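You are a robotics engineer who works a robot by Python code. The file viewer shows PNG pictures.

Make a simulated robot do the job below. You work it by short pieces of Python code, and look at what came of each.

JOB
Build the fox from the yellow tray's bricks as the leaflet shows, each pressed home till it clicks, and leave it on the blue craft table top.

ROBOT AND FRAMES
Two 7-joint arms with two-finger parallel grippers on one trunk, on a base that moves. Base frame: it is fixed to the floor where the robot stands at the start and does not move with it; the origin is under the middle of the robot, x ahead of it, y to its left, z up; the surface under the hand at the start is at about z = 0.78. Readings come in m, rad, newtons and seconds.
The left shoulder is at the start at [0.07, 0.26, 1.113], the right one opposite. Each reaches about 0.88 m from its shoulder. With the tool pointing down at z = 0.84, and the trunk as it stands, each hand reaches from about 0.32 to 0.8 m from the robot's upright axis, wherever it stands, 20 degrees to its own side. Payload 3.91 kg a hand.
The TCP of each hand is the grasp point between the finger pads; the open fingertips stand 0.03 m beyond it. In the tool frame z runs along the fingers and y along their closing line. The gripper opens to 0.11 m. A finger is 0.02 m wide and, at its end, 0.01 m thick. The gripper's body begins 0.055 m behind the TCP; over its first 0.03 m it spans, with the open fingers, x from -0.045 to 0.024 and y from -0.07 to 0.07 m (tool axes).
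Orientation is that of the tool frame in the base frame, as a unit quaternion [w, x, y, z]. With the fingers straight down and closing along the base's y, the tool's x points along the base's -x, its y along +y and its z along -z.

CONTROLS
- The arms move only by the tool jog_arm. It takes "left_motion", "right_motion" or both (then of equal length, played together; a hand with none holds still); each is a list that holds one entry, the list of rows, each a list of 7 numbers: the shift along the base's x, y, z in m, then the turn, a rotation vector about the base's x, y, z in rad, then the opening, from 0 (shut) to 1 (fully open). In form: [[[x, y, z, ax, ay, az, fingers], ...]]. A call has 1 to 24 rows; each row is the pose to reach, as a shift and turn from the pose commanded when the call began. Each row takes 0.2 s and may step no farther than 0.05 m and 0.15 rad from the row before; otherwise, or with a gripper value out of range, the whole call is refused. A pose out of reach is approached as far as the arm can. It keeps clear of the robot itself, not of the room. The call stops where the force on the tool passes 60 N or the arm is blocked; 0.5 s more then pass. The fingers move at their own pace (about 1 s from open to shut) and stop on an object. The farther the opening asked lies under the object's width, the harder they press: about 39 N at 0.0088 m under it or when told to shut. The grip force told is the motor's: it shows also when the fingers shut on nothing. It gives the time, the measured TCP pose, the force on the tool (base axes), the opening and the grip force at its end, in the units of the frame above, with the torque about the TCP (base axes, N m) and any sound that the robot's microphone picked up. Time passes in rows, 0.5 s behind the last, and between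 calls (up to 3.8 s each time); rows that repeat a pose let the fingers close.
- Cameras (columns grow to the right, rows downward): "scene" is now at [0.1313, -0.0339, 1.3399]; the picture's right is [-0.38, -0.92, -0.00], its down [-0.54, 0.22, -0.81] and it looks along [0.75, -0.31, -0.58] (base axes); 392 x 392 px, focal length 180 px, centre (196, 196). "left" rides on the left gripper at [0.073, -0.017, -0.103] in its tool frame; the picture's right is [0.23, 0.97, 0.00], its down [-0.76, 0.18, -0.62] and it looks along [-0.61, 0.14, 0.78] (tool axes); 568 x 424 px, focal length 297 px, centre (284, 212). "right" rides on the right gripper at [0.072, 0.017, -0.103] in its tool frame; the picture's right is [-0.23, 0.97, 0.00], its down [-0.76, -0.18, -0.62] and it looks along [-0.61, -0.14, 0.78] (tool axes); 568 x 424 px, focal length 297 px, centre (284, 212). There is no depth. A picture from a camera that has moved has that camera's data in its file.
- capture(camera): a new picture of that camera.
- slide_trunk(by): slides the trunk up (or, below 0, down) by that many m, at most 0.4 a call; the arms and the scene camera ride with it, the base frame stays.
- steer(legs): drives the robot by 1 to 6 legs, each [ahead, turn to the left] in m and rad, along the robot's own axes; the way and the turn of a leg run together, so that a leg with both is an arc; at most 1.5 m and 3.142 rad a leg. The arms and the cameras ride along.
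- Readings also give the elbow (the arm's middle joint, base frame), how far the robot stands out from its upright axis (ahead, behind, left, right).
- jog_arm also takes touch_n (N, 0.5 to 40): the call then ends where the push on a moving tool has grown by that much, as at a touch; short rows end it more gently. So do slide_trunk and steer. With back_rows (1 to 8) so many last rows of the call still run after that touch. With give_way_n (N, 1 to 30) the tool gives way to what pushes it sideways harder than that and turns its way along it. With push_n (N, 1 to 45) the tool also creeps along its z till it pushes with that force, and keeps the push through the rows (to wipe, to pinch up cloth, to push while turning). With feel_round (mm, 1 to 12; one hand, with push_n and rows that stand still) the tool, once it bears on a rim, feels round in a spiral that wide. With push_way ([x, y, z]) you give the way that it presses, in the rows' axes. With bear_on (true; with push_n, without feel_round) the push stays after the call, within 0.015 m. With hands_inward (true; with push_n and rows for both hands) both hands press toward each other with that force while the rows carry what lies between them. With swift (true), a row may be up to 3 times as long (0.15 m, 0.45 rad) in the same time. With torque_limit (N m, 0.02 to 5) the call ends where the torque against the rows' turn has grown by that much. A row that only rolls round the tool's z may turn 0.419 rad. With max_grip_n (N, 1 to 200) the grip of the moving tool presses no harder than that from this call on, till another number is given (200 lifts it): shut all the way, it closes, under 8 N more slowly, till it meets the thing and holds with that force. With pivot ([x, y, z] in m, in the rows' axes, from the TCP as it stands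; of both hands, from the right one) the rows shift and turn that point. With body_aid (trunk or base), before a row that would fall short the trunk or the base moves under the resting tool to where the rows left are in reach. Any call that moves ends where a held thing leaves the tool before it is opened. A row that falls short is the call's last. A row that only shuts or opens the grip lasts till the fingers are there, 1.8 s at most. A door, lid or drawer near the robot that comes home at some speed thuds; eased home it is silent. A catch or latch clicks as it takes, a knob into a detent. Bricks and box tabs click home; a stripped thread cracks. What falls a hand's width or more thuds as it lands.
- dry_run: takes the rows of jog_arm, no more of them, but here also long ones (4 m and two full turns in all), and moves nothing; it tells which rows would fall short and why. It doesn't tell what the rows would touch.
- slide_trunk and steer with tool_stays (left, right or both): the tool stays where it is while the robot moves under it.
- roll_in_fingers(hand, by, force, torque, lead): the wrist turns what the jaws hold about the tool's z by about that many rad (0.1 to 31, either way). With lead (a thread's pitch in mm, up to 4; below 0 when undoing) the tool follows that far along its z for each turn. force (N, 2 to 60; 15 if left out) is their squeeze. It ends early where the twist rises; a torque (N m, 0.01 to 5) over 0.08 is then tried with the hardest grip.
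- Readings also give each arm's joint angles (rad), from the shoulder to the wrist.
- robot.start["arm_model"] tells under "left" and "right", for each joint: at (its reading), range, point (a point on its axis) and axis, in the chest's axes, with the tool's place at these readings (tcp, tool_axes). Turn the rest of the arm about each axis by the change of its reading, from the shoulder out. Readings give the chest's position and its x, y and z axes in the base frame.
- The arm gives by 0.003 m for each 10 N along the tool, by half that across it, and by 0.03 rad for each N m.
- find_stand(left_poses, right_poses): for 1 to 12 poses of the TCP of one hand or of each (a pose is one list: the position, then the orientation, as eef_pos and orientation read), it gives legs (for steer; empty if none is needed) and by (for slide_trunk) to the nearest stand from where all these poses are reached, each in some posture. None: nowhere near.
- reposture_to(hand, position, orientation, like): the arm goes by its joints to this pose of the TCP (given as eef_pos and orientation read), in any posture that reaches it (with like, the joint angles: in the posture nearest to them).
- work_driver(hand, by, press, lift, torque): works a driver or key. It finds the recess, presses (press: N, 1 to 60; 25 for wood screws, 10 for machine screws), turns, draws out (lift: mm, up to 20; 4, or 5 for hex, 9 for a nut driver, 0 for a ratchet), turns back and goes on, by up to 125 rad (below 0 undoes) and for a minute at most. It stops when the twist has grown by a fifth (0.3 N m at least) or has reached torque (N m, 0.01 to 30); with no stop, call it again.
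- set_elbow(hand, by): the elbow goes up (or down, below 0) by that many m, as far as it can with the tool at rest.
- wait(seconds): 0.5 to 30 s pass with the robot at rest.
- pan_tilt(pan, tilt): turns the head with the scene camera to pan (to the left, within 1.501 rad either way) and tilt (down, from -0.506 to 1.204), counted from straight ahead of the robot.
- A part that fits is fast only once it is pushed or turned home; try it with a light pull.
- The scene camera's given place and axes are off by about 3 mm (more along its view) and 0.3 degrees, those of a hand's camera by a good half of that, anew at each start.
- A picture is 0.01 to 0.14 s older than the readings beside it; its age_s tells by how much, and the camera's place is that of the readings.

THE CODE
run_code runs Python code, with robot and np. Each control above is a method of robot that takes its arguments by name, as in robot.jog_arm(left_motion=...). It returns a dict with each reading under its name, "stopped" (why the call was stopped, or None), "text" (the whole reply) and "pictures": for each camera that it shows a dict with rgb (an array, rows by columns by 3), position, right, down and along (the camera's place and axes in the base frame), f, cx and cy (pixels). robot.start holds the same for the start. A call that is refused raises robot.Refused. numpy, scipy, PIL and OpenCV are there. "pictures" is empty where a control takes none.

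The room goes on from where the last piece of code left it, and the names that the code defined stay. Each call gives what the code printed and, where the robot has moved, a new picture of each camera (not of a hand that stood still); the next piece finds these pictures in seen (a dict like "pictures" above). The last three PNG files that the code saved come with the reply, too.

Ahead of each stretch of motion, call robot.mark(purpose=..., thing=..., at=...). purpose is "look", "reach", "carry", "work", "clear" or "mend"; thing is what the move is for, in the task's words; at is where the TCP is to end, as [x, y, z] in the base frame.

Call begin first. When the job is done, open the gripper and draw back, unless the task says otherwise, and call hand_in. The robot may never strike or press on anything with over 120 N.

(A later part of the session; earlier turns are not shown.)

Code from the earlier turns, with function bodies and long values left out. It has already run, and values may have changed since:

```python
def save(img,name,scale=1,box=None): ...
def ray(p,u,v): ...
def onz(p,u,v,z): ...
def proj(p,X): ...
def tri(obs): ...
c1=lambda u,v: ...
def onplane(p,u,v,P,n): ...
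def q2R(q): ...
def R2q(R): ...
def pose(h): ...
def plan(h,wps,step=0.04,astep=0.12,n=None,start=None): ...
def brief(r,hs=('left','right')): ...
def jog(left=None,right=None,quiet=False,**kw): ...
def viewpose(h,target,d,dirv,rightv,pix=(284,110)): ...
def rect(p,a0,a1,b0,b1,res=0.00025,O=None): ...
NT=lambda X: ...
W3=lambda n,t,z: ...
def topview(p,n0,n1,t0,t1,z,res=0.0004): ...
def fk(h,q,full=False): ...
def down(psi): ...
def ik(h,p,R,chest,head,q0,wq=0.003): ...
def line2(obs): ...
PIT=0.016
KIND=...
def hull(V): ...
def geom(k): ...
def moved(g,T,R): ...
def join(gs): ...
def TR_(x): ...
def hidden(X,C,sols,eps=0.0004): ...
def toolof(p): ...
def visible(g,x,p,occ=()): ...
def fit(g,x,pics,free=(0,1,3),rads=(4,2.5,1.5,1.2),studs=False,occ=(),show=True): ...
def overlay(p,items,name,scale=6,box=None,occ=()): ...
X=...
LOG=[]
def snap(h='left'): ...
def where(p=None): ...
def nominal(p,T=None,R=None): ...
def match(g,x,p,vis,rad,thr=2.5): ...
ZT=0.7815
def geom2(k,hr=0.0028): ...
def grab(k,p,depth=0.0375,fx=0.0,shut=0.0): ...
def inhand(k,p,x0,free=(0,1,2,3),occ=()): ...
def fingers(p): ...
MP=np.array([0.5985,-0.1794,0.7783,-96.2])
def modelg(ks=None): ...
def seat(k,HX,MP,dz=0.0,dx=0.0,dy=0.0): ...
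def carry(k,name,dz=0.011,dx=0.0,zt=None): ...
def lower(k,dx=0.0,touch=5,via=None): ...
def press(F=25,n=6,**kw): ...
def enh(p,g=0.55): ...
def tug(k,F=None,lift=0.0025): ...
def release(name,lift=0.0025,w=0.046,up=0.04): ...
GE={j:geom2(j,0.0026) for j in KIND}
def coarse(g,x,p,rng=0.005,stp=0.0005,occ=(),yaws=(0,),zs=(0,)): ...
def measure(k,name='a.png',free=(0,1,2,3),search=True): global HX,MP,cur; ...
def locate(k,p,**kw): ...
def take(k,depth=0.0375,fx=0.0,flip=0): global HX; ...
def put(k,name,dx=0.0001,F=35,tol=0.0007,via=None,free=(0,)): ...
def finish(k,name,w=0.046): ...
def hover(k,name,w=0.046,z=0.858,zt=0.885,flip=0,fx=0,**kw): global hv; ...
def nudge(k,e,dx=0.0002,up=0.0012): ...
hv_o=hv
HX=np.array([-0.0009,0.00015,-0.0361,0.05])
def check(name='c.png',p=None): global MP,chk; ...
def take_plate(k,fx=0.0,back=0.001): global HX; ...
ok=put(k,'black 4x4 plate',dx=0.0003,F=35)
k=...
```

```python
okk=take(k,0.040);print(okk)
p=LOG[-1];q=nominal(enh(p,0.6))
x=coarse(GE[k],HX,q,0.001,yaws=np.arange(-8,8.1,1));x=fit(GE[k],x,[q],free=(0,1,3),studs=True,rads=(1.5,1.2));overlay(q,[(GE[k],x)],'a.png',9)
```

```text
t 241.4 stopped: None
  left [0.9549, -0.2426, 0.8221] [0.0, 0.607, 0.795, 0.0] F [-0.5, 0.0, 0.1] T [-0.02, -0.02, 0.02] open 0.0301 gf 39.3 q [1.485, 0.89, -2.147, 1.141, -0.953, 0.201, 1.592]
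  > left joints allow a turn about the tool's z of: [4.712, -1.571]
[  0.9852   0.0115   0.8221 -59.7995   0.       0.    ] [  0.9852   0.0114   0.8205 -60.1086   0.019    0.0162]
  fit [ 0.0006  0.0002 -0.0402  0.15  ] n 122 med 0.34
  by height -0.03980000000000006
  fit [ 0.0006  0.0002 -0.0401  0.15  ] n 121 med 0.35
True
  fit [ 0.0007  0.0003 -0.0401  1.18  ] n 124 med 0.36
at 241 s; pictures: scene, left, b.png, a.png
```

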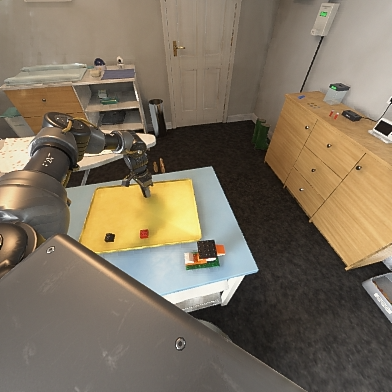

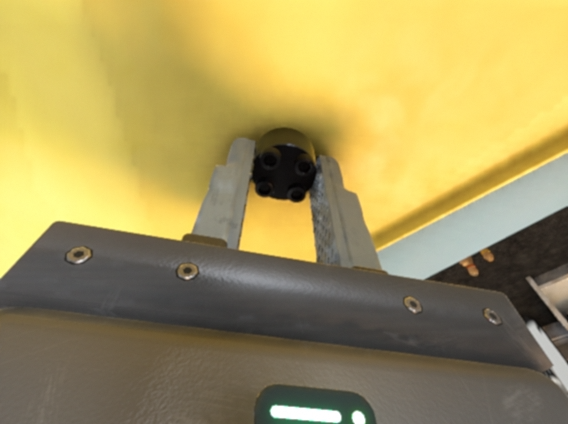

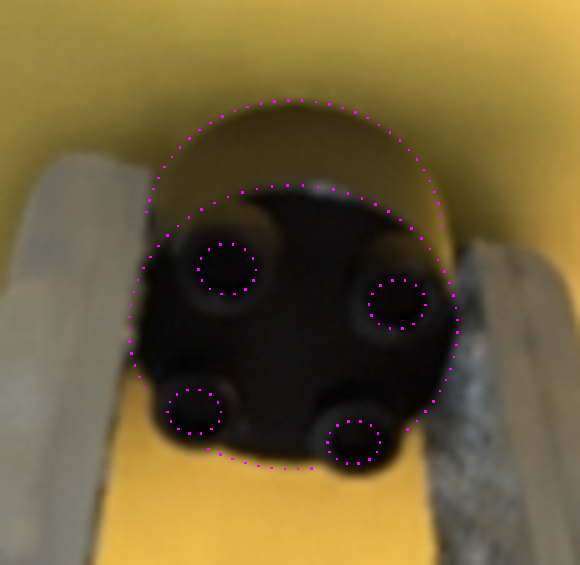

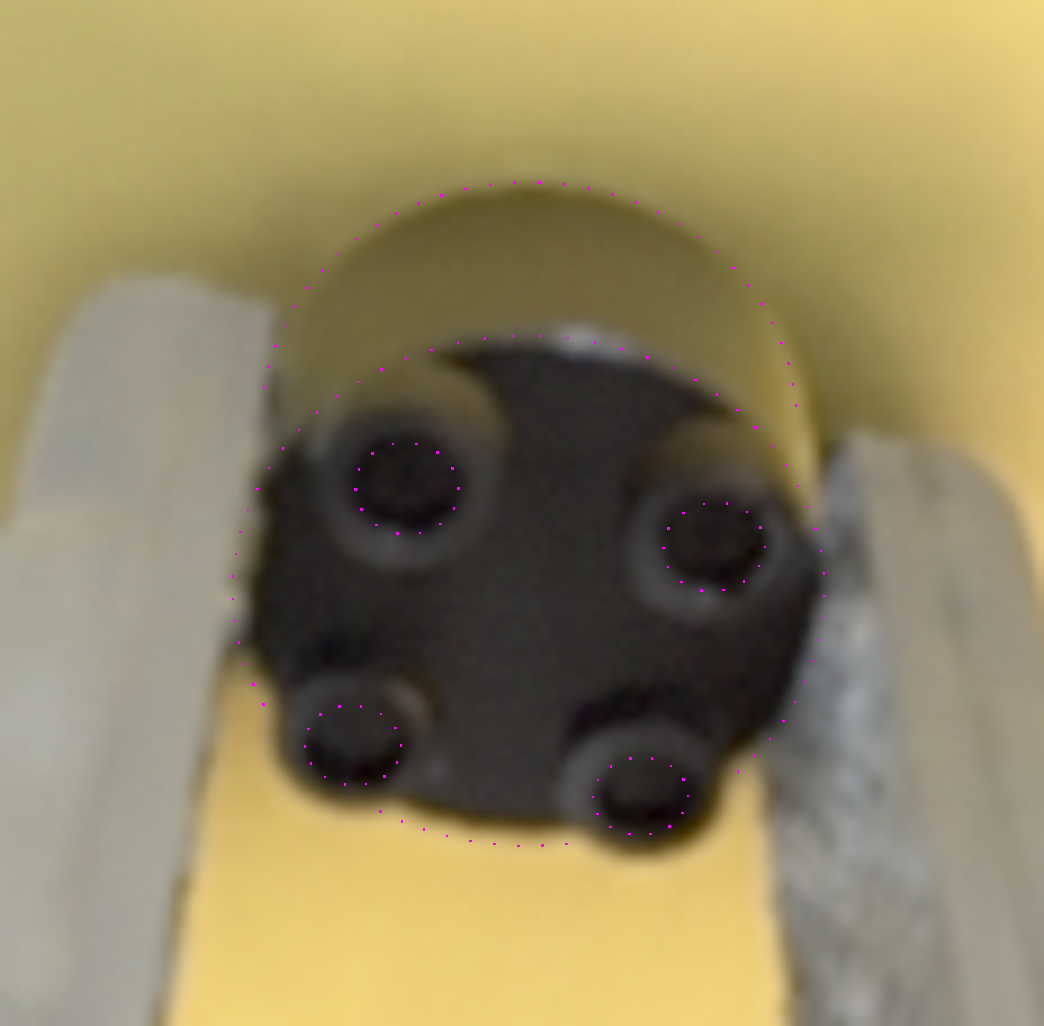

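```python
GAP=0.0004;SH=0.0041;GE['rnd']=geom2('rnd',0.0026);GAP=0.0001;SH=0.0045
HX=inhand(k,p,HX,(0,1,3));HX[3]=0.5
r=carry(k,'round black brick')
if r: e=measure(k,free=(0,));inhand(k,cur,HX);inhand(k,cur,HX,(0,1,3))
```

```text
fit [ 0.0003  0.0004 -0.0401 -0.5718] n 108 med 0.29
t 245.3 stopped: None
  left [0.5304, -0.3413, 0.9247] [0.0, 0.833, 0.554, 0.003] F [0.2, 1.0, 0.0] T [0.01, 0.0, 0.0] open 0.0301 gf 39.1 q [1.663, 0.297, -1.969, 2.229, -1.225, -0.15, 2.489]
  > left joints allow a turn about the tool's z of: [5.411, -0.524]
tool [  0.6004  -0.1932   0.9247 -97.8209   0.2275   0.2576] [  0.5998  -0.1934   0.9242 -97.8264   0.1364   0.2971]
  fit [ 0.0003  0.0004 -0.0401  0.5   ] n 110 med 0.38
  fit [  0.6012  -0.1773   0.7781 -97.0374] n 611 med 0.22
offset mm [ 0.24  0.93 10.04] yaw -0.29
  fit [-0.0001  0.0004 -0.0394  0.6165] n 115 med 0.36
  fit [ 0.0003  0.0006 -0.0401  0.7222] n 110 med 0.38
at 245 s; pictures: scene, left, a.png
```

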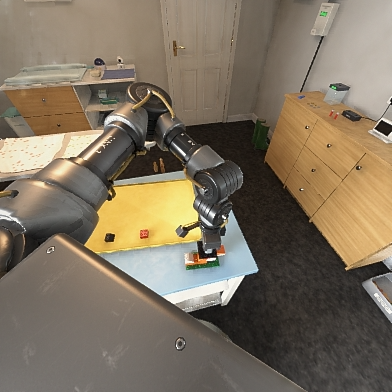

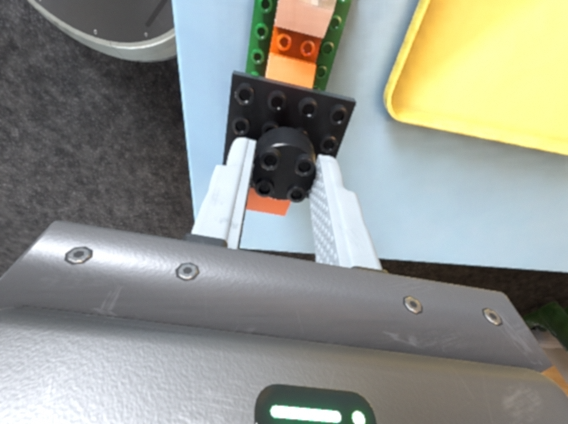

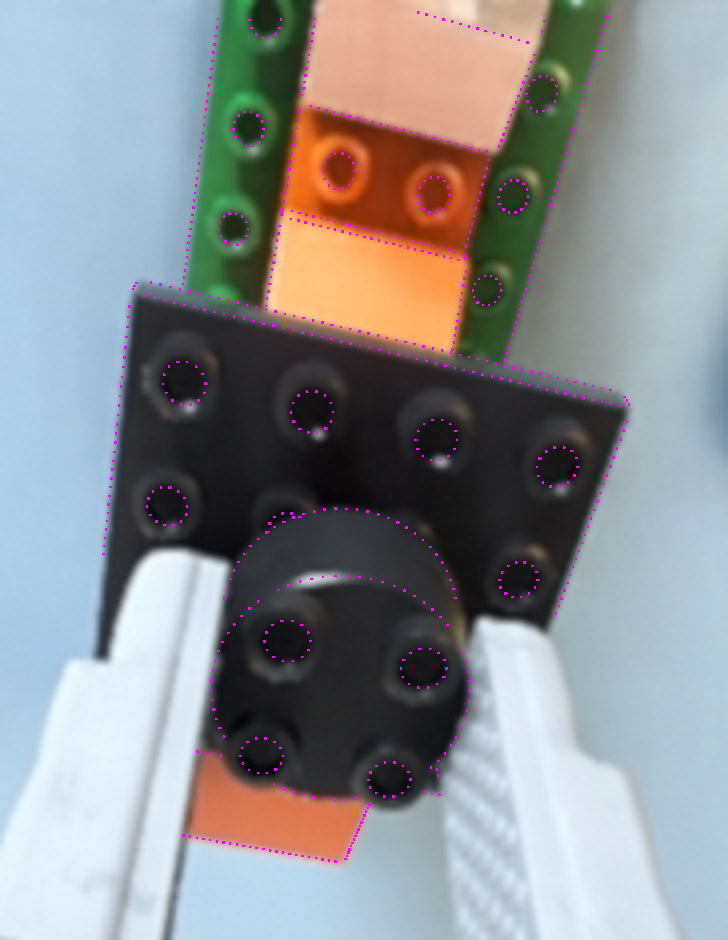

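```python
HX=np.array([0.0001,0.0004,-0.0397,0.5])
ok=put(k,'round black brick',dx=0.0002,F=32)
```

```text
t 247.7 stopped: stopped in row 10 (left hand): the force on the tool changed by as much as was asked; the commanded pose now lies on the row's line, as far along as the tool got
  left [0.5295, -0.3416, 0.9162] [0.003, 0.832, 0.555, -0.001] F [-0.3, 0.5, 0.3] T [0.02, 0.0, 0.03] open 0.0301 gf 39.0 q [1.644, 0.298, -1.974, 2.222, -1.22, -0.176, 2.48]
  > left joints allow a turn about the tool's z of: [5.411, -0.524]
  > stopped in row 10 (left hand): the force on the tool changed by as much as was asked; the commanded pose now lies on the row's line, as far along as the tool got
tool [  0.5996  -0.1937   0.9162 -97.6631   0.1822  -0.3132] [  0.5989  -0.1942   0.9171 -97.8013   0.1875  -0.3575]
  fit [ 0.0001  0.0004 -0.0397  0.5   ] n 109 med 0.42
  fit [  0.601   -0.1787   0.7786 -96.616 ] n 800 med 0.22
offset mm [-0.    0.17  2.82] yaw -0.69
t 249.3 stopped: None
  left [0.5289, -0.3413, 0.9122] [0.004, 0.831, 0.557, -0.002] F [2.4, 1.0, 30.8] T [0.07, -0.09, -0.11] open 0.0301 gf 38.9 q [1.63, 0.304, -1.976, 2.211, -1.218, -0.187, 2.468]
  > left_mean force: [1.46, 0.85, 23.75]
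  > right_mean force: [-0.08, -0.19, 0.13]
  > left joints allow a turn about the tool's z of: [5.411, -0.524]
  > heard: click
tool [  0.599   -0.1936   0.9122 -97.4094   0.1935  -0.4743] [  0.5982  -0.1927   0.912  -97.5378   0.1833  -0.4328]
  fit [-0.0002  0.0004 -0.0386  0.5   ] n 120 med 0.42
  fit [  0.6004  -0.1771   0.7774 -96.5319] n 798 med 0.22
offset mm [-0.13  0.16  0.05] yaw -0.51
at 249 s; pictures: scene, left, a.png, b.png
```

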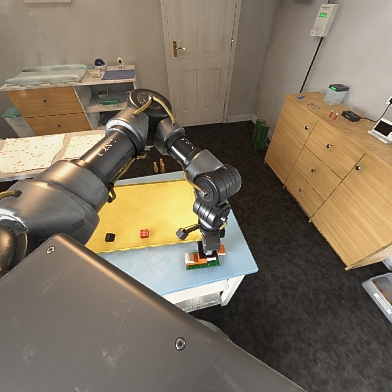

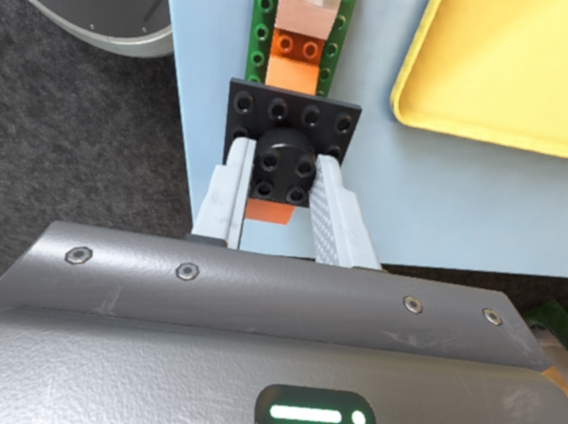

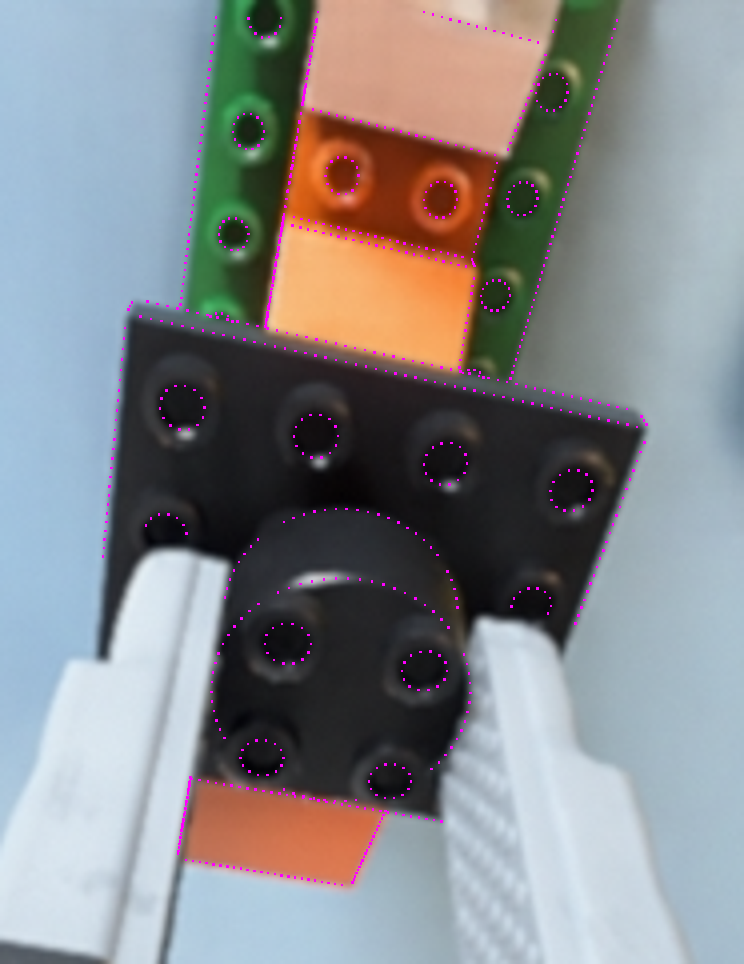

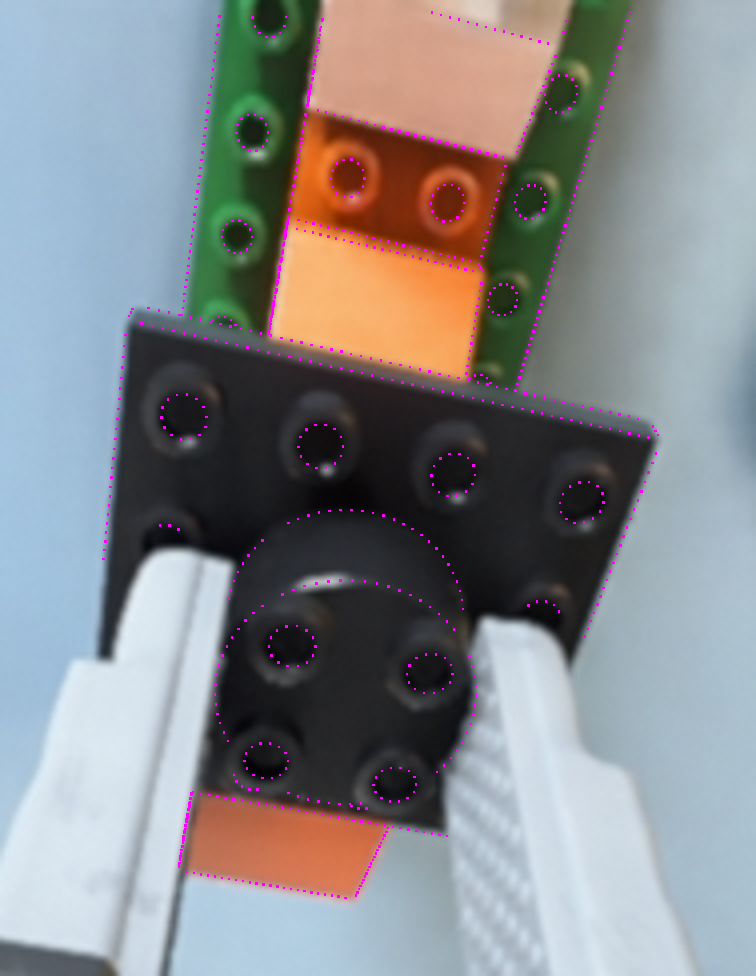

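```python
if ok and finish(k,'round black brick',w=0.05):
    P=W3(0.70,-0.10,1.02)
    rows=plan('left',[(W3(0.615,-0.18,0.98),None,0.7),(P,down(-120),1.0)],step=0.03)
    t=robot.dry_run(left_motion=[rows])['text'];print(t)
    if 'every row' in t:
        robot.mark(purpose='clear',thing='fox',at=P.tolist())
        r=jog(left=rows);check('a.png')
        s_=robot.capture(camera='scene')['pictures']['scene'];save(s_['rgb'],'b.png',8,(70,165,270,290))
```

```text
t 250.2 stopped: None
  left [0.5303, -0.3425, 0.9165] [-0.001, 0.829, 0.559, -0.003] F [0.6, 0.3, -1.1] T [-0.02, 0.0, 0.01] open 0.0301 gf 39.0 q [1.639, 0.305, -1.969, 2.218, -1.222, -0.173, 2.478]
  > left joints allow a turn about the tool's z of: [5.411, -0.524]
tool [  0.6006  -0.1944   0.9165 -97.0898  -0.3123  -0.1838] [  0.5976  -0.1946   0.9168 -97.3298  -0.2412  -0.2194]
  fit [-0.0002  0.0004 -0.0383  0.5   ] n 113 med 0.34
  fit [  0.599   -0.1787   0.7822 -96.0619] n 659 med 0.25
offset mm [-0.03  0.49  0.27] yaw -0.77
t 252.1 stopped: None
  left [0.5292, -0.3399, 0.956] [-0.001, 0.829, 0.559, -0.003] F [-0.1, -0.1, 0.0] T [-0.01, 0.0, 0.0] open 0.05 gf 0.1 q [1.724, 0.318, -1.913, 2.283, -1.248, -0.079, 2.536]
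  > left joints allow a turn about the tool's z of: [5.411, -0.349]
  fit [  0.599   -0.1781   0.7782 -96.1041] n 897 med 0.28
every row is in reach
t 253.9 stopped: None
  left [0.6518, -0.2794, 1.0195] [0.002, 0.925, 0.381, -0.001] F [-0.6, 0.0, 1.0] T [0.01, 0.01, 0.01] open 0.11 gf 0.1 q [1.976, 0.737, -2.012, 2.375, -1.246, 0.089, 1.794]
  > left joints allow a turn about the tool's z of: [4.712, -1.222]
  fit [  0.5985  -0.1772   0.7788 -95.9992] n 1769 med 0.28
at 254 s; pictures: scene, left, c.png, a.png, b.png
```

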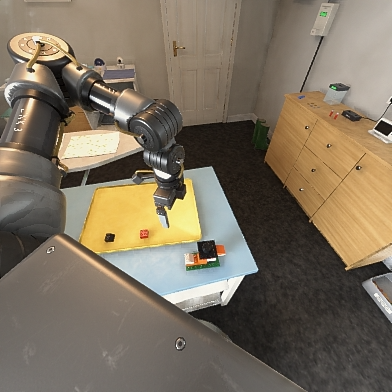

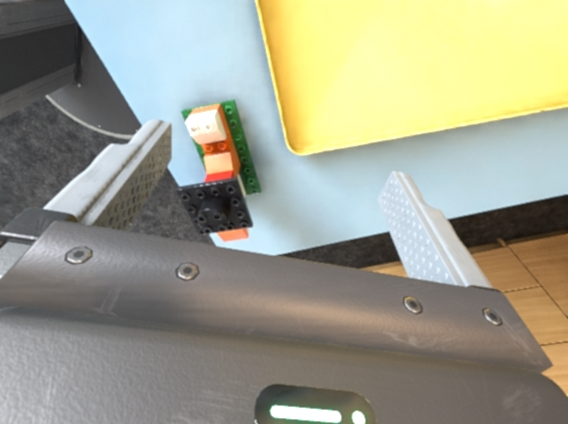

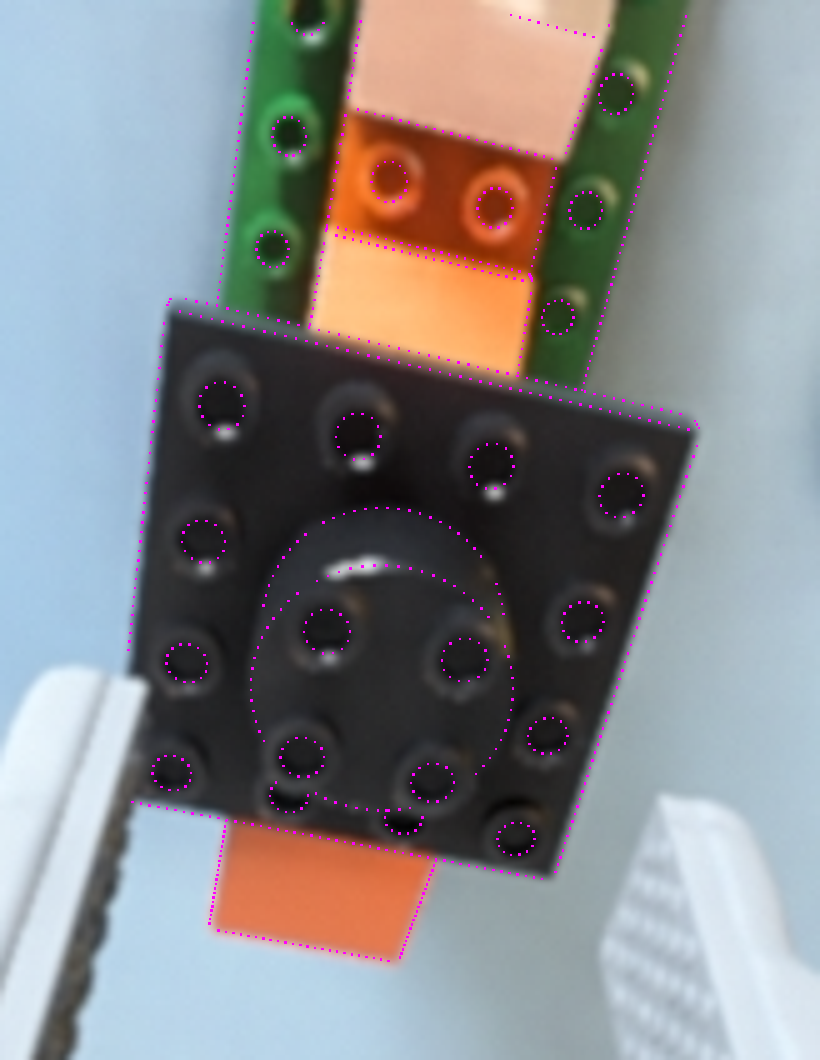

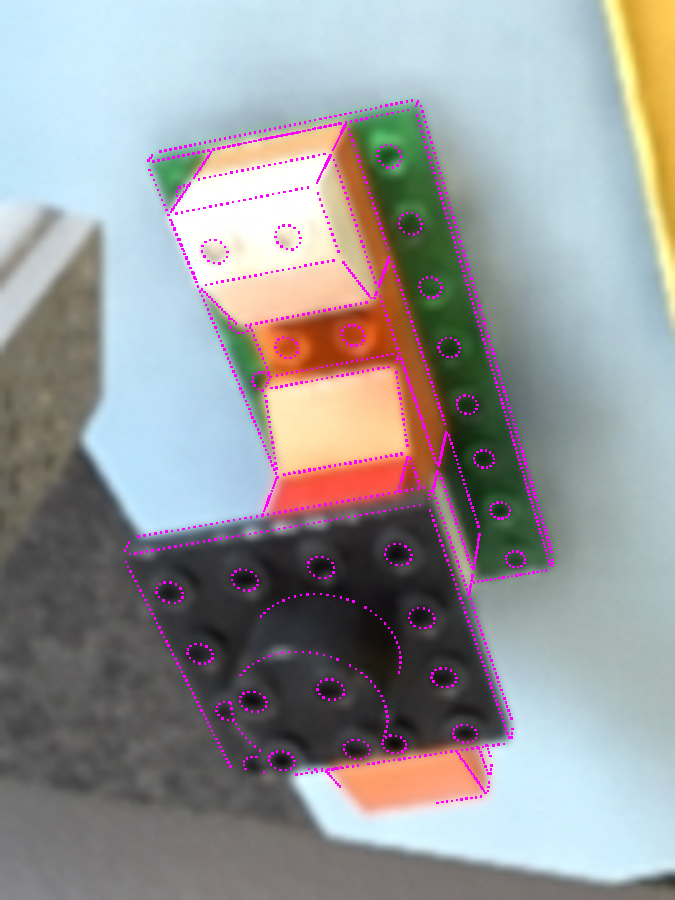

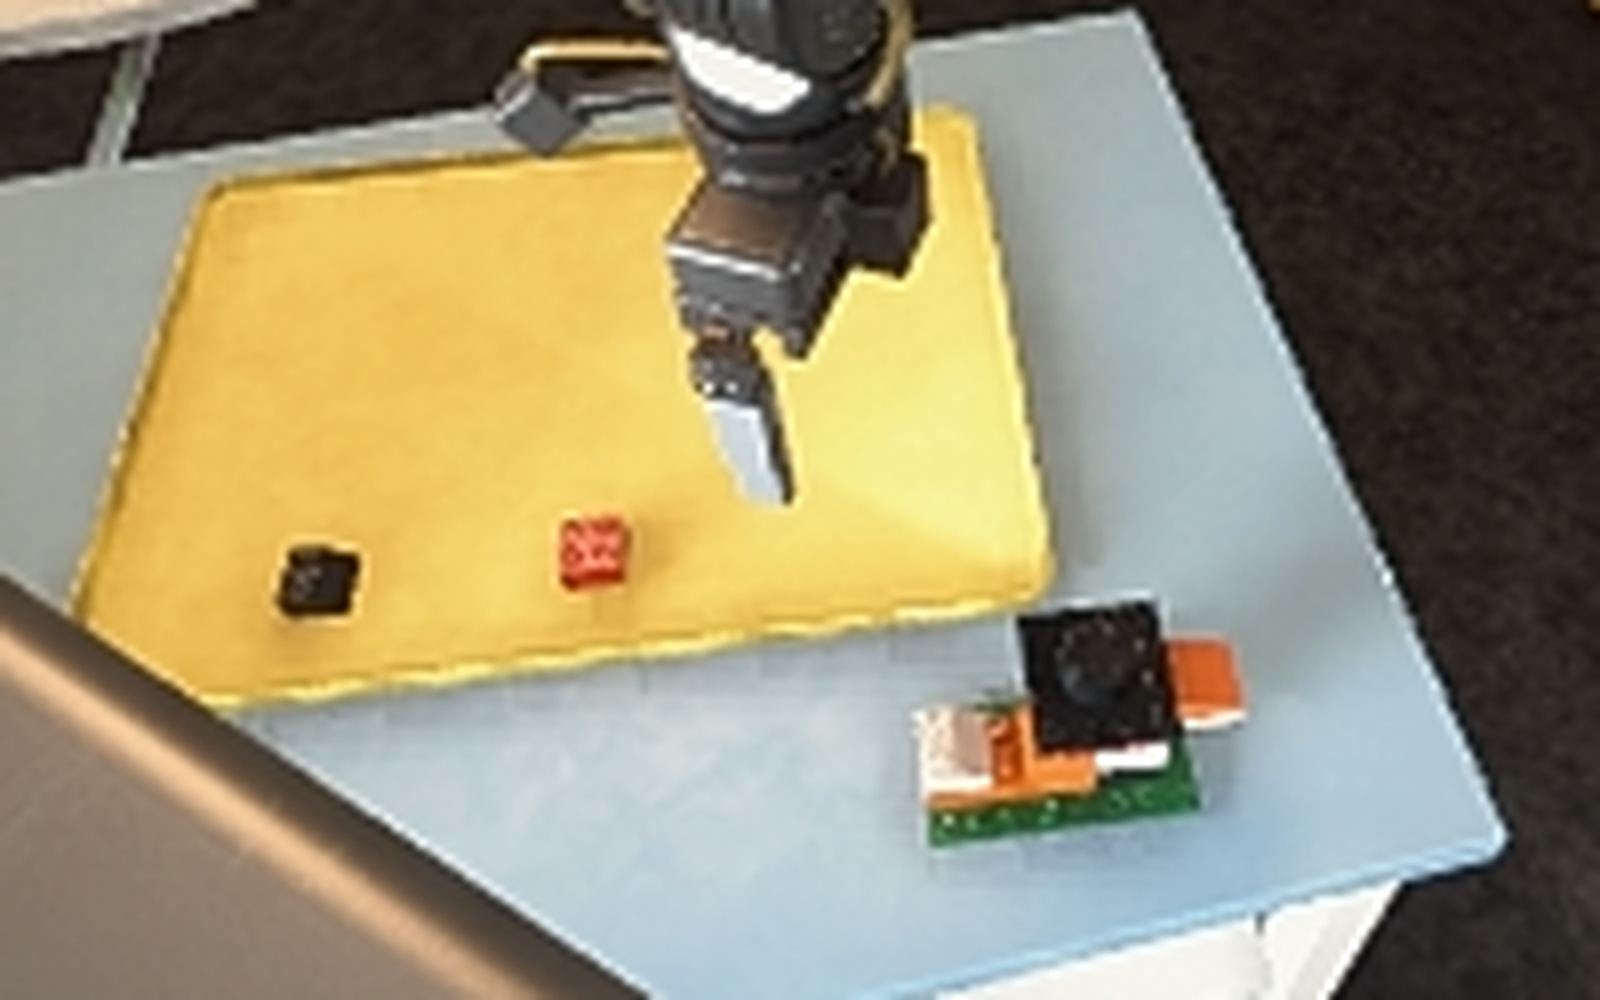

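Request:
hand_in()

```text
Handed in.
```

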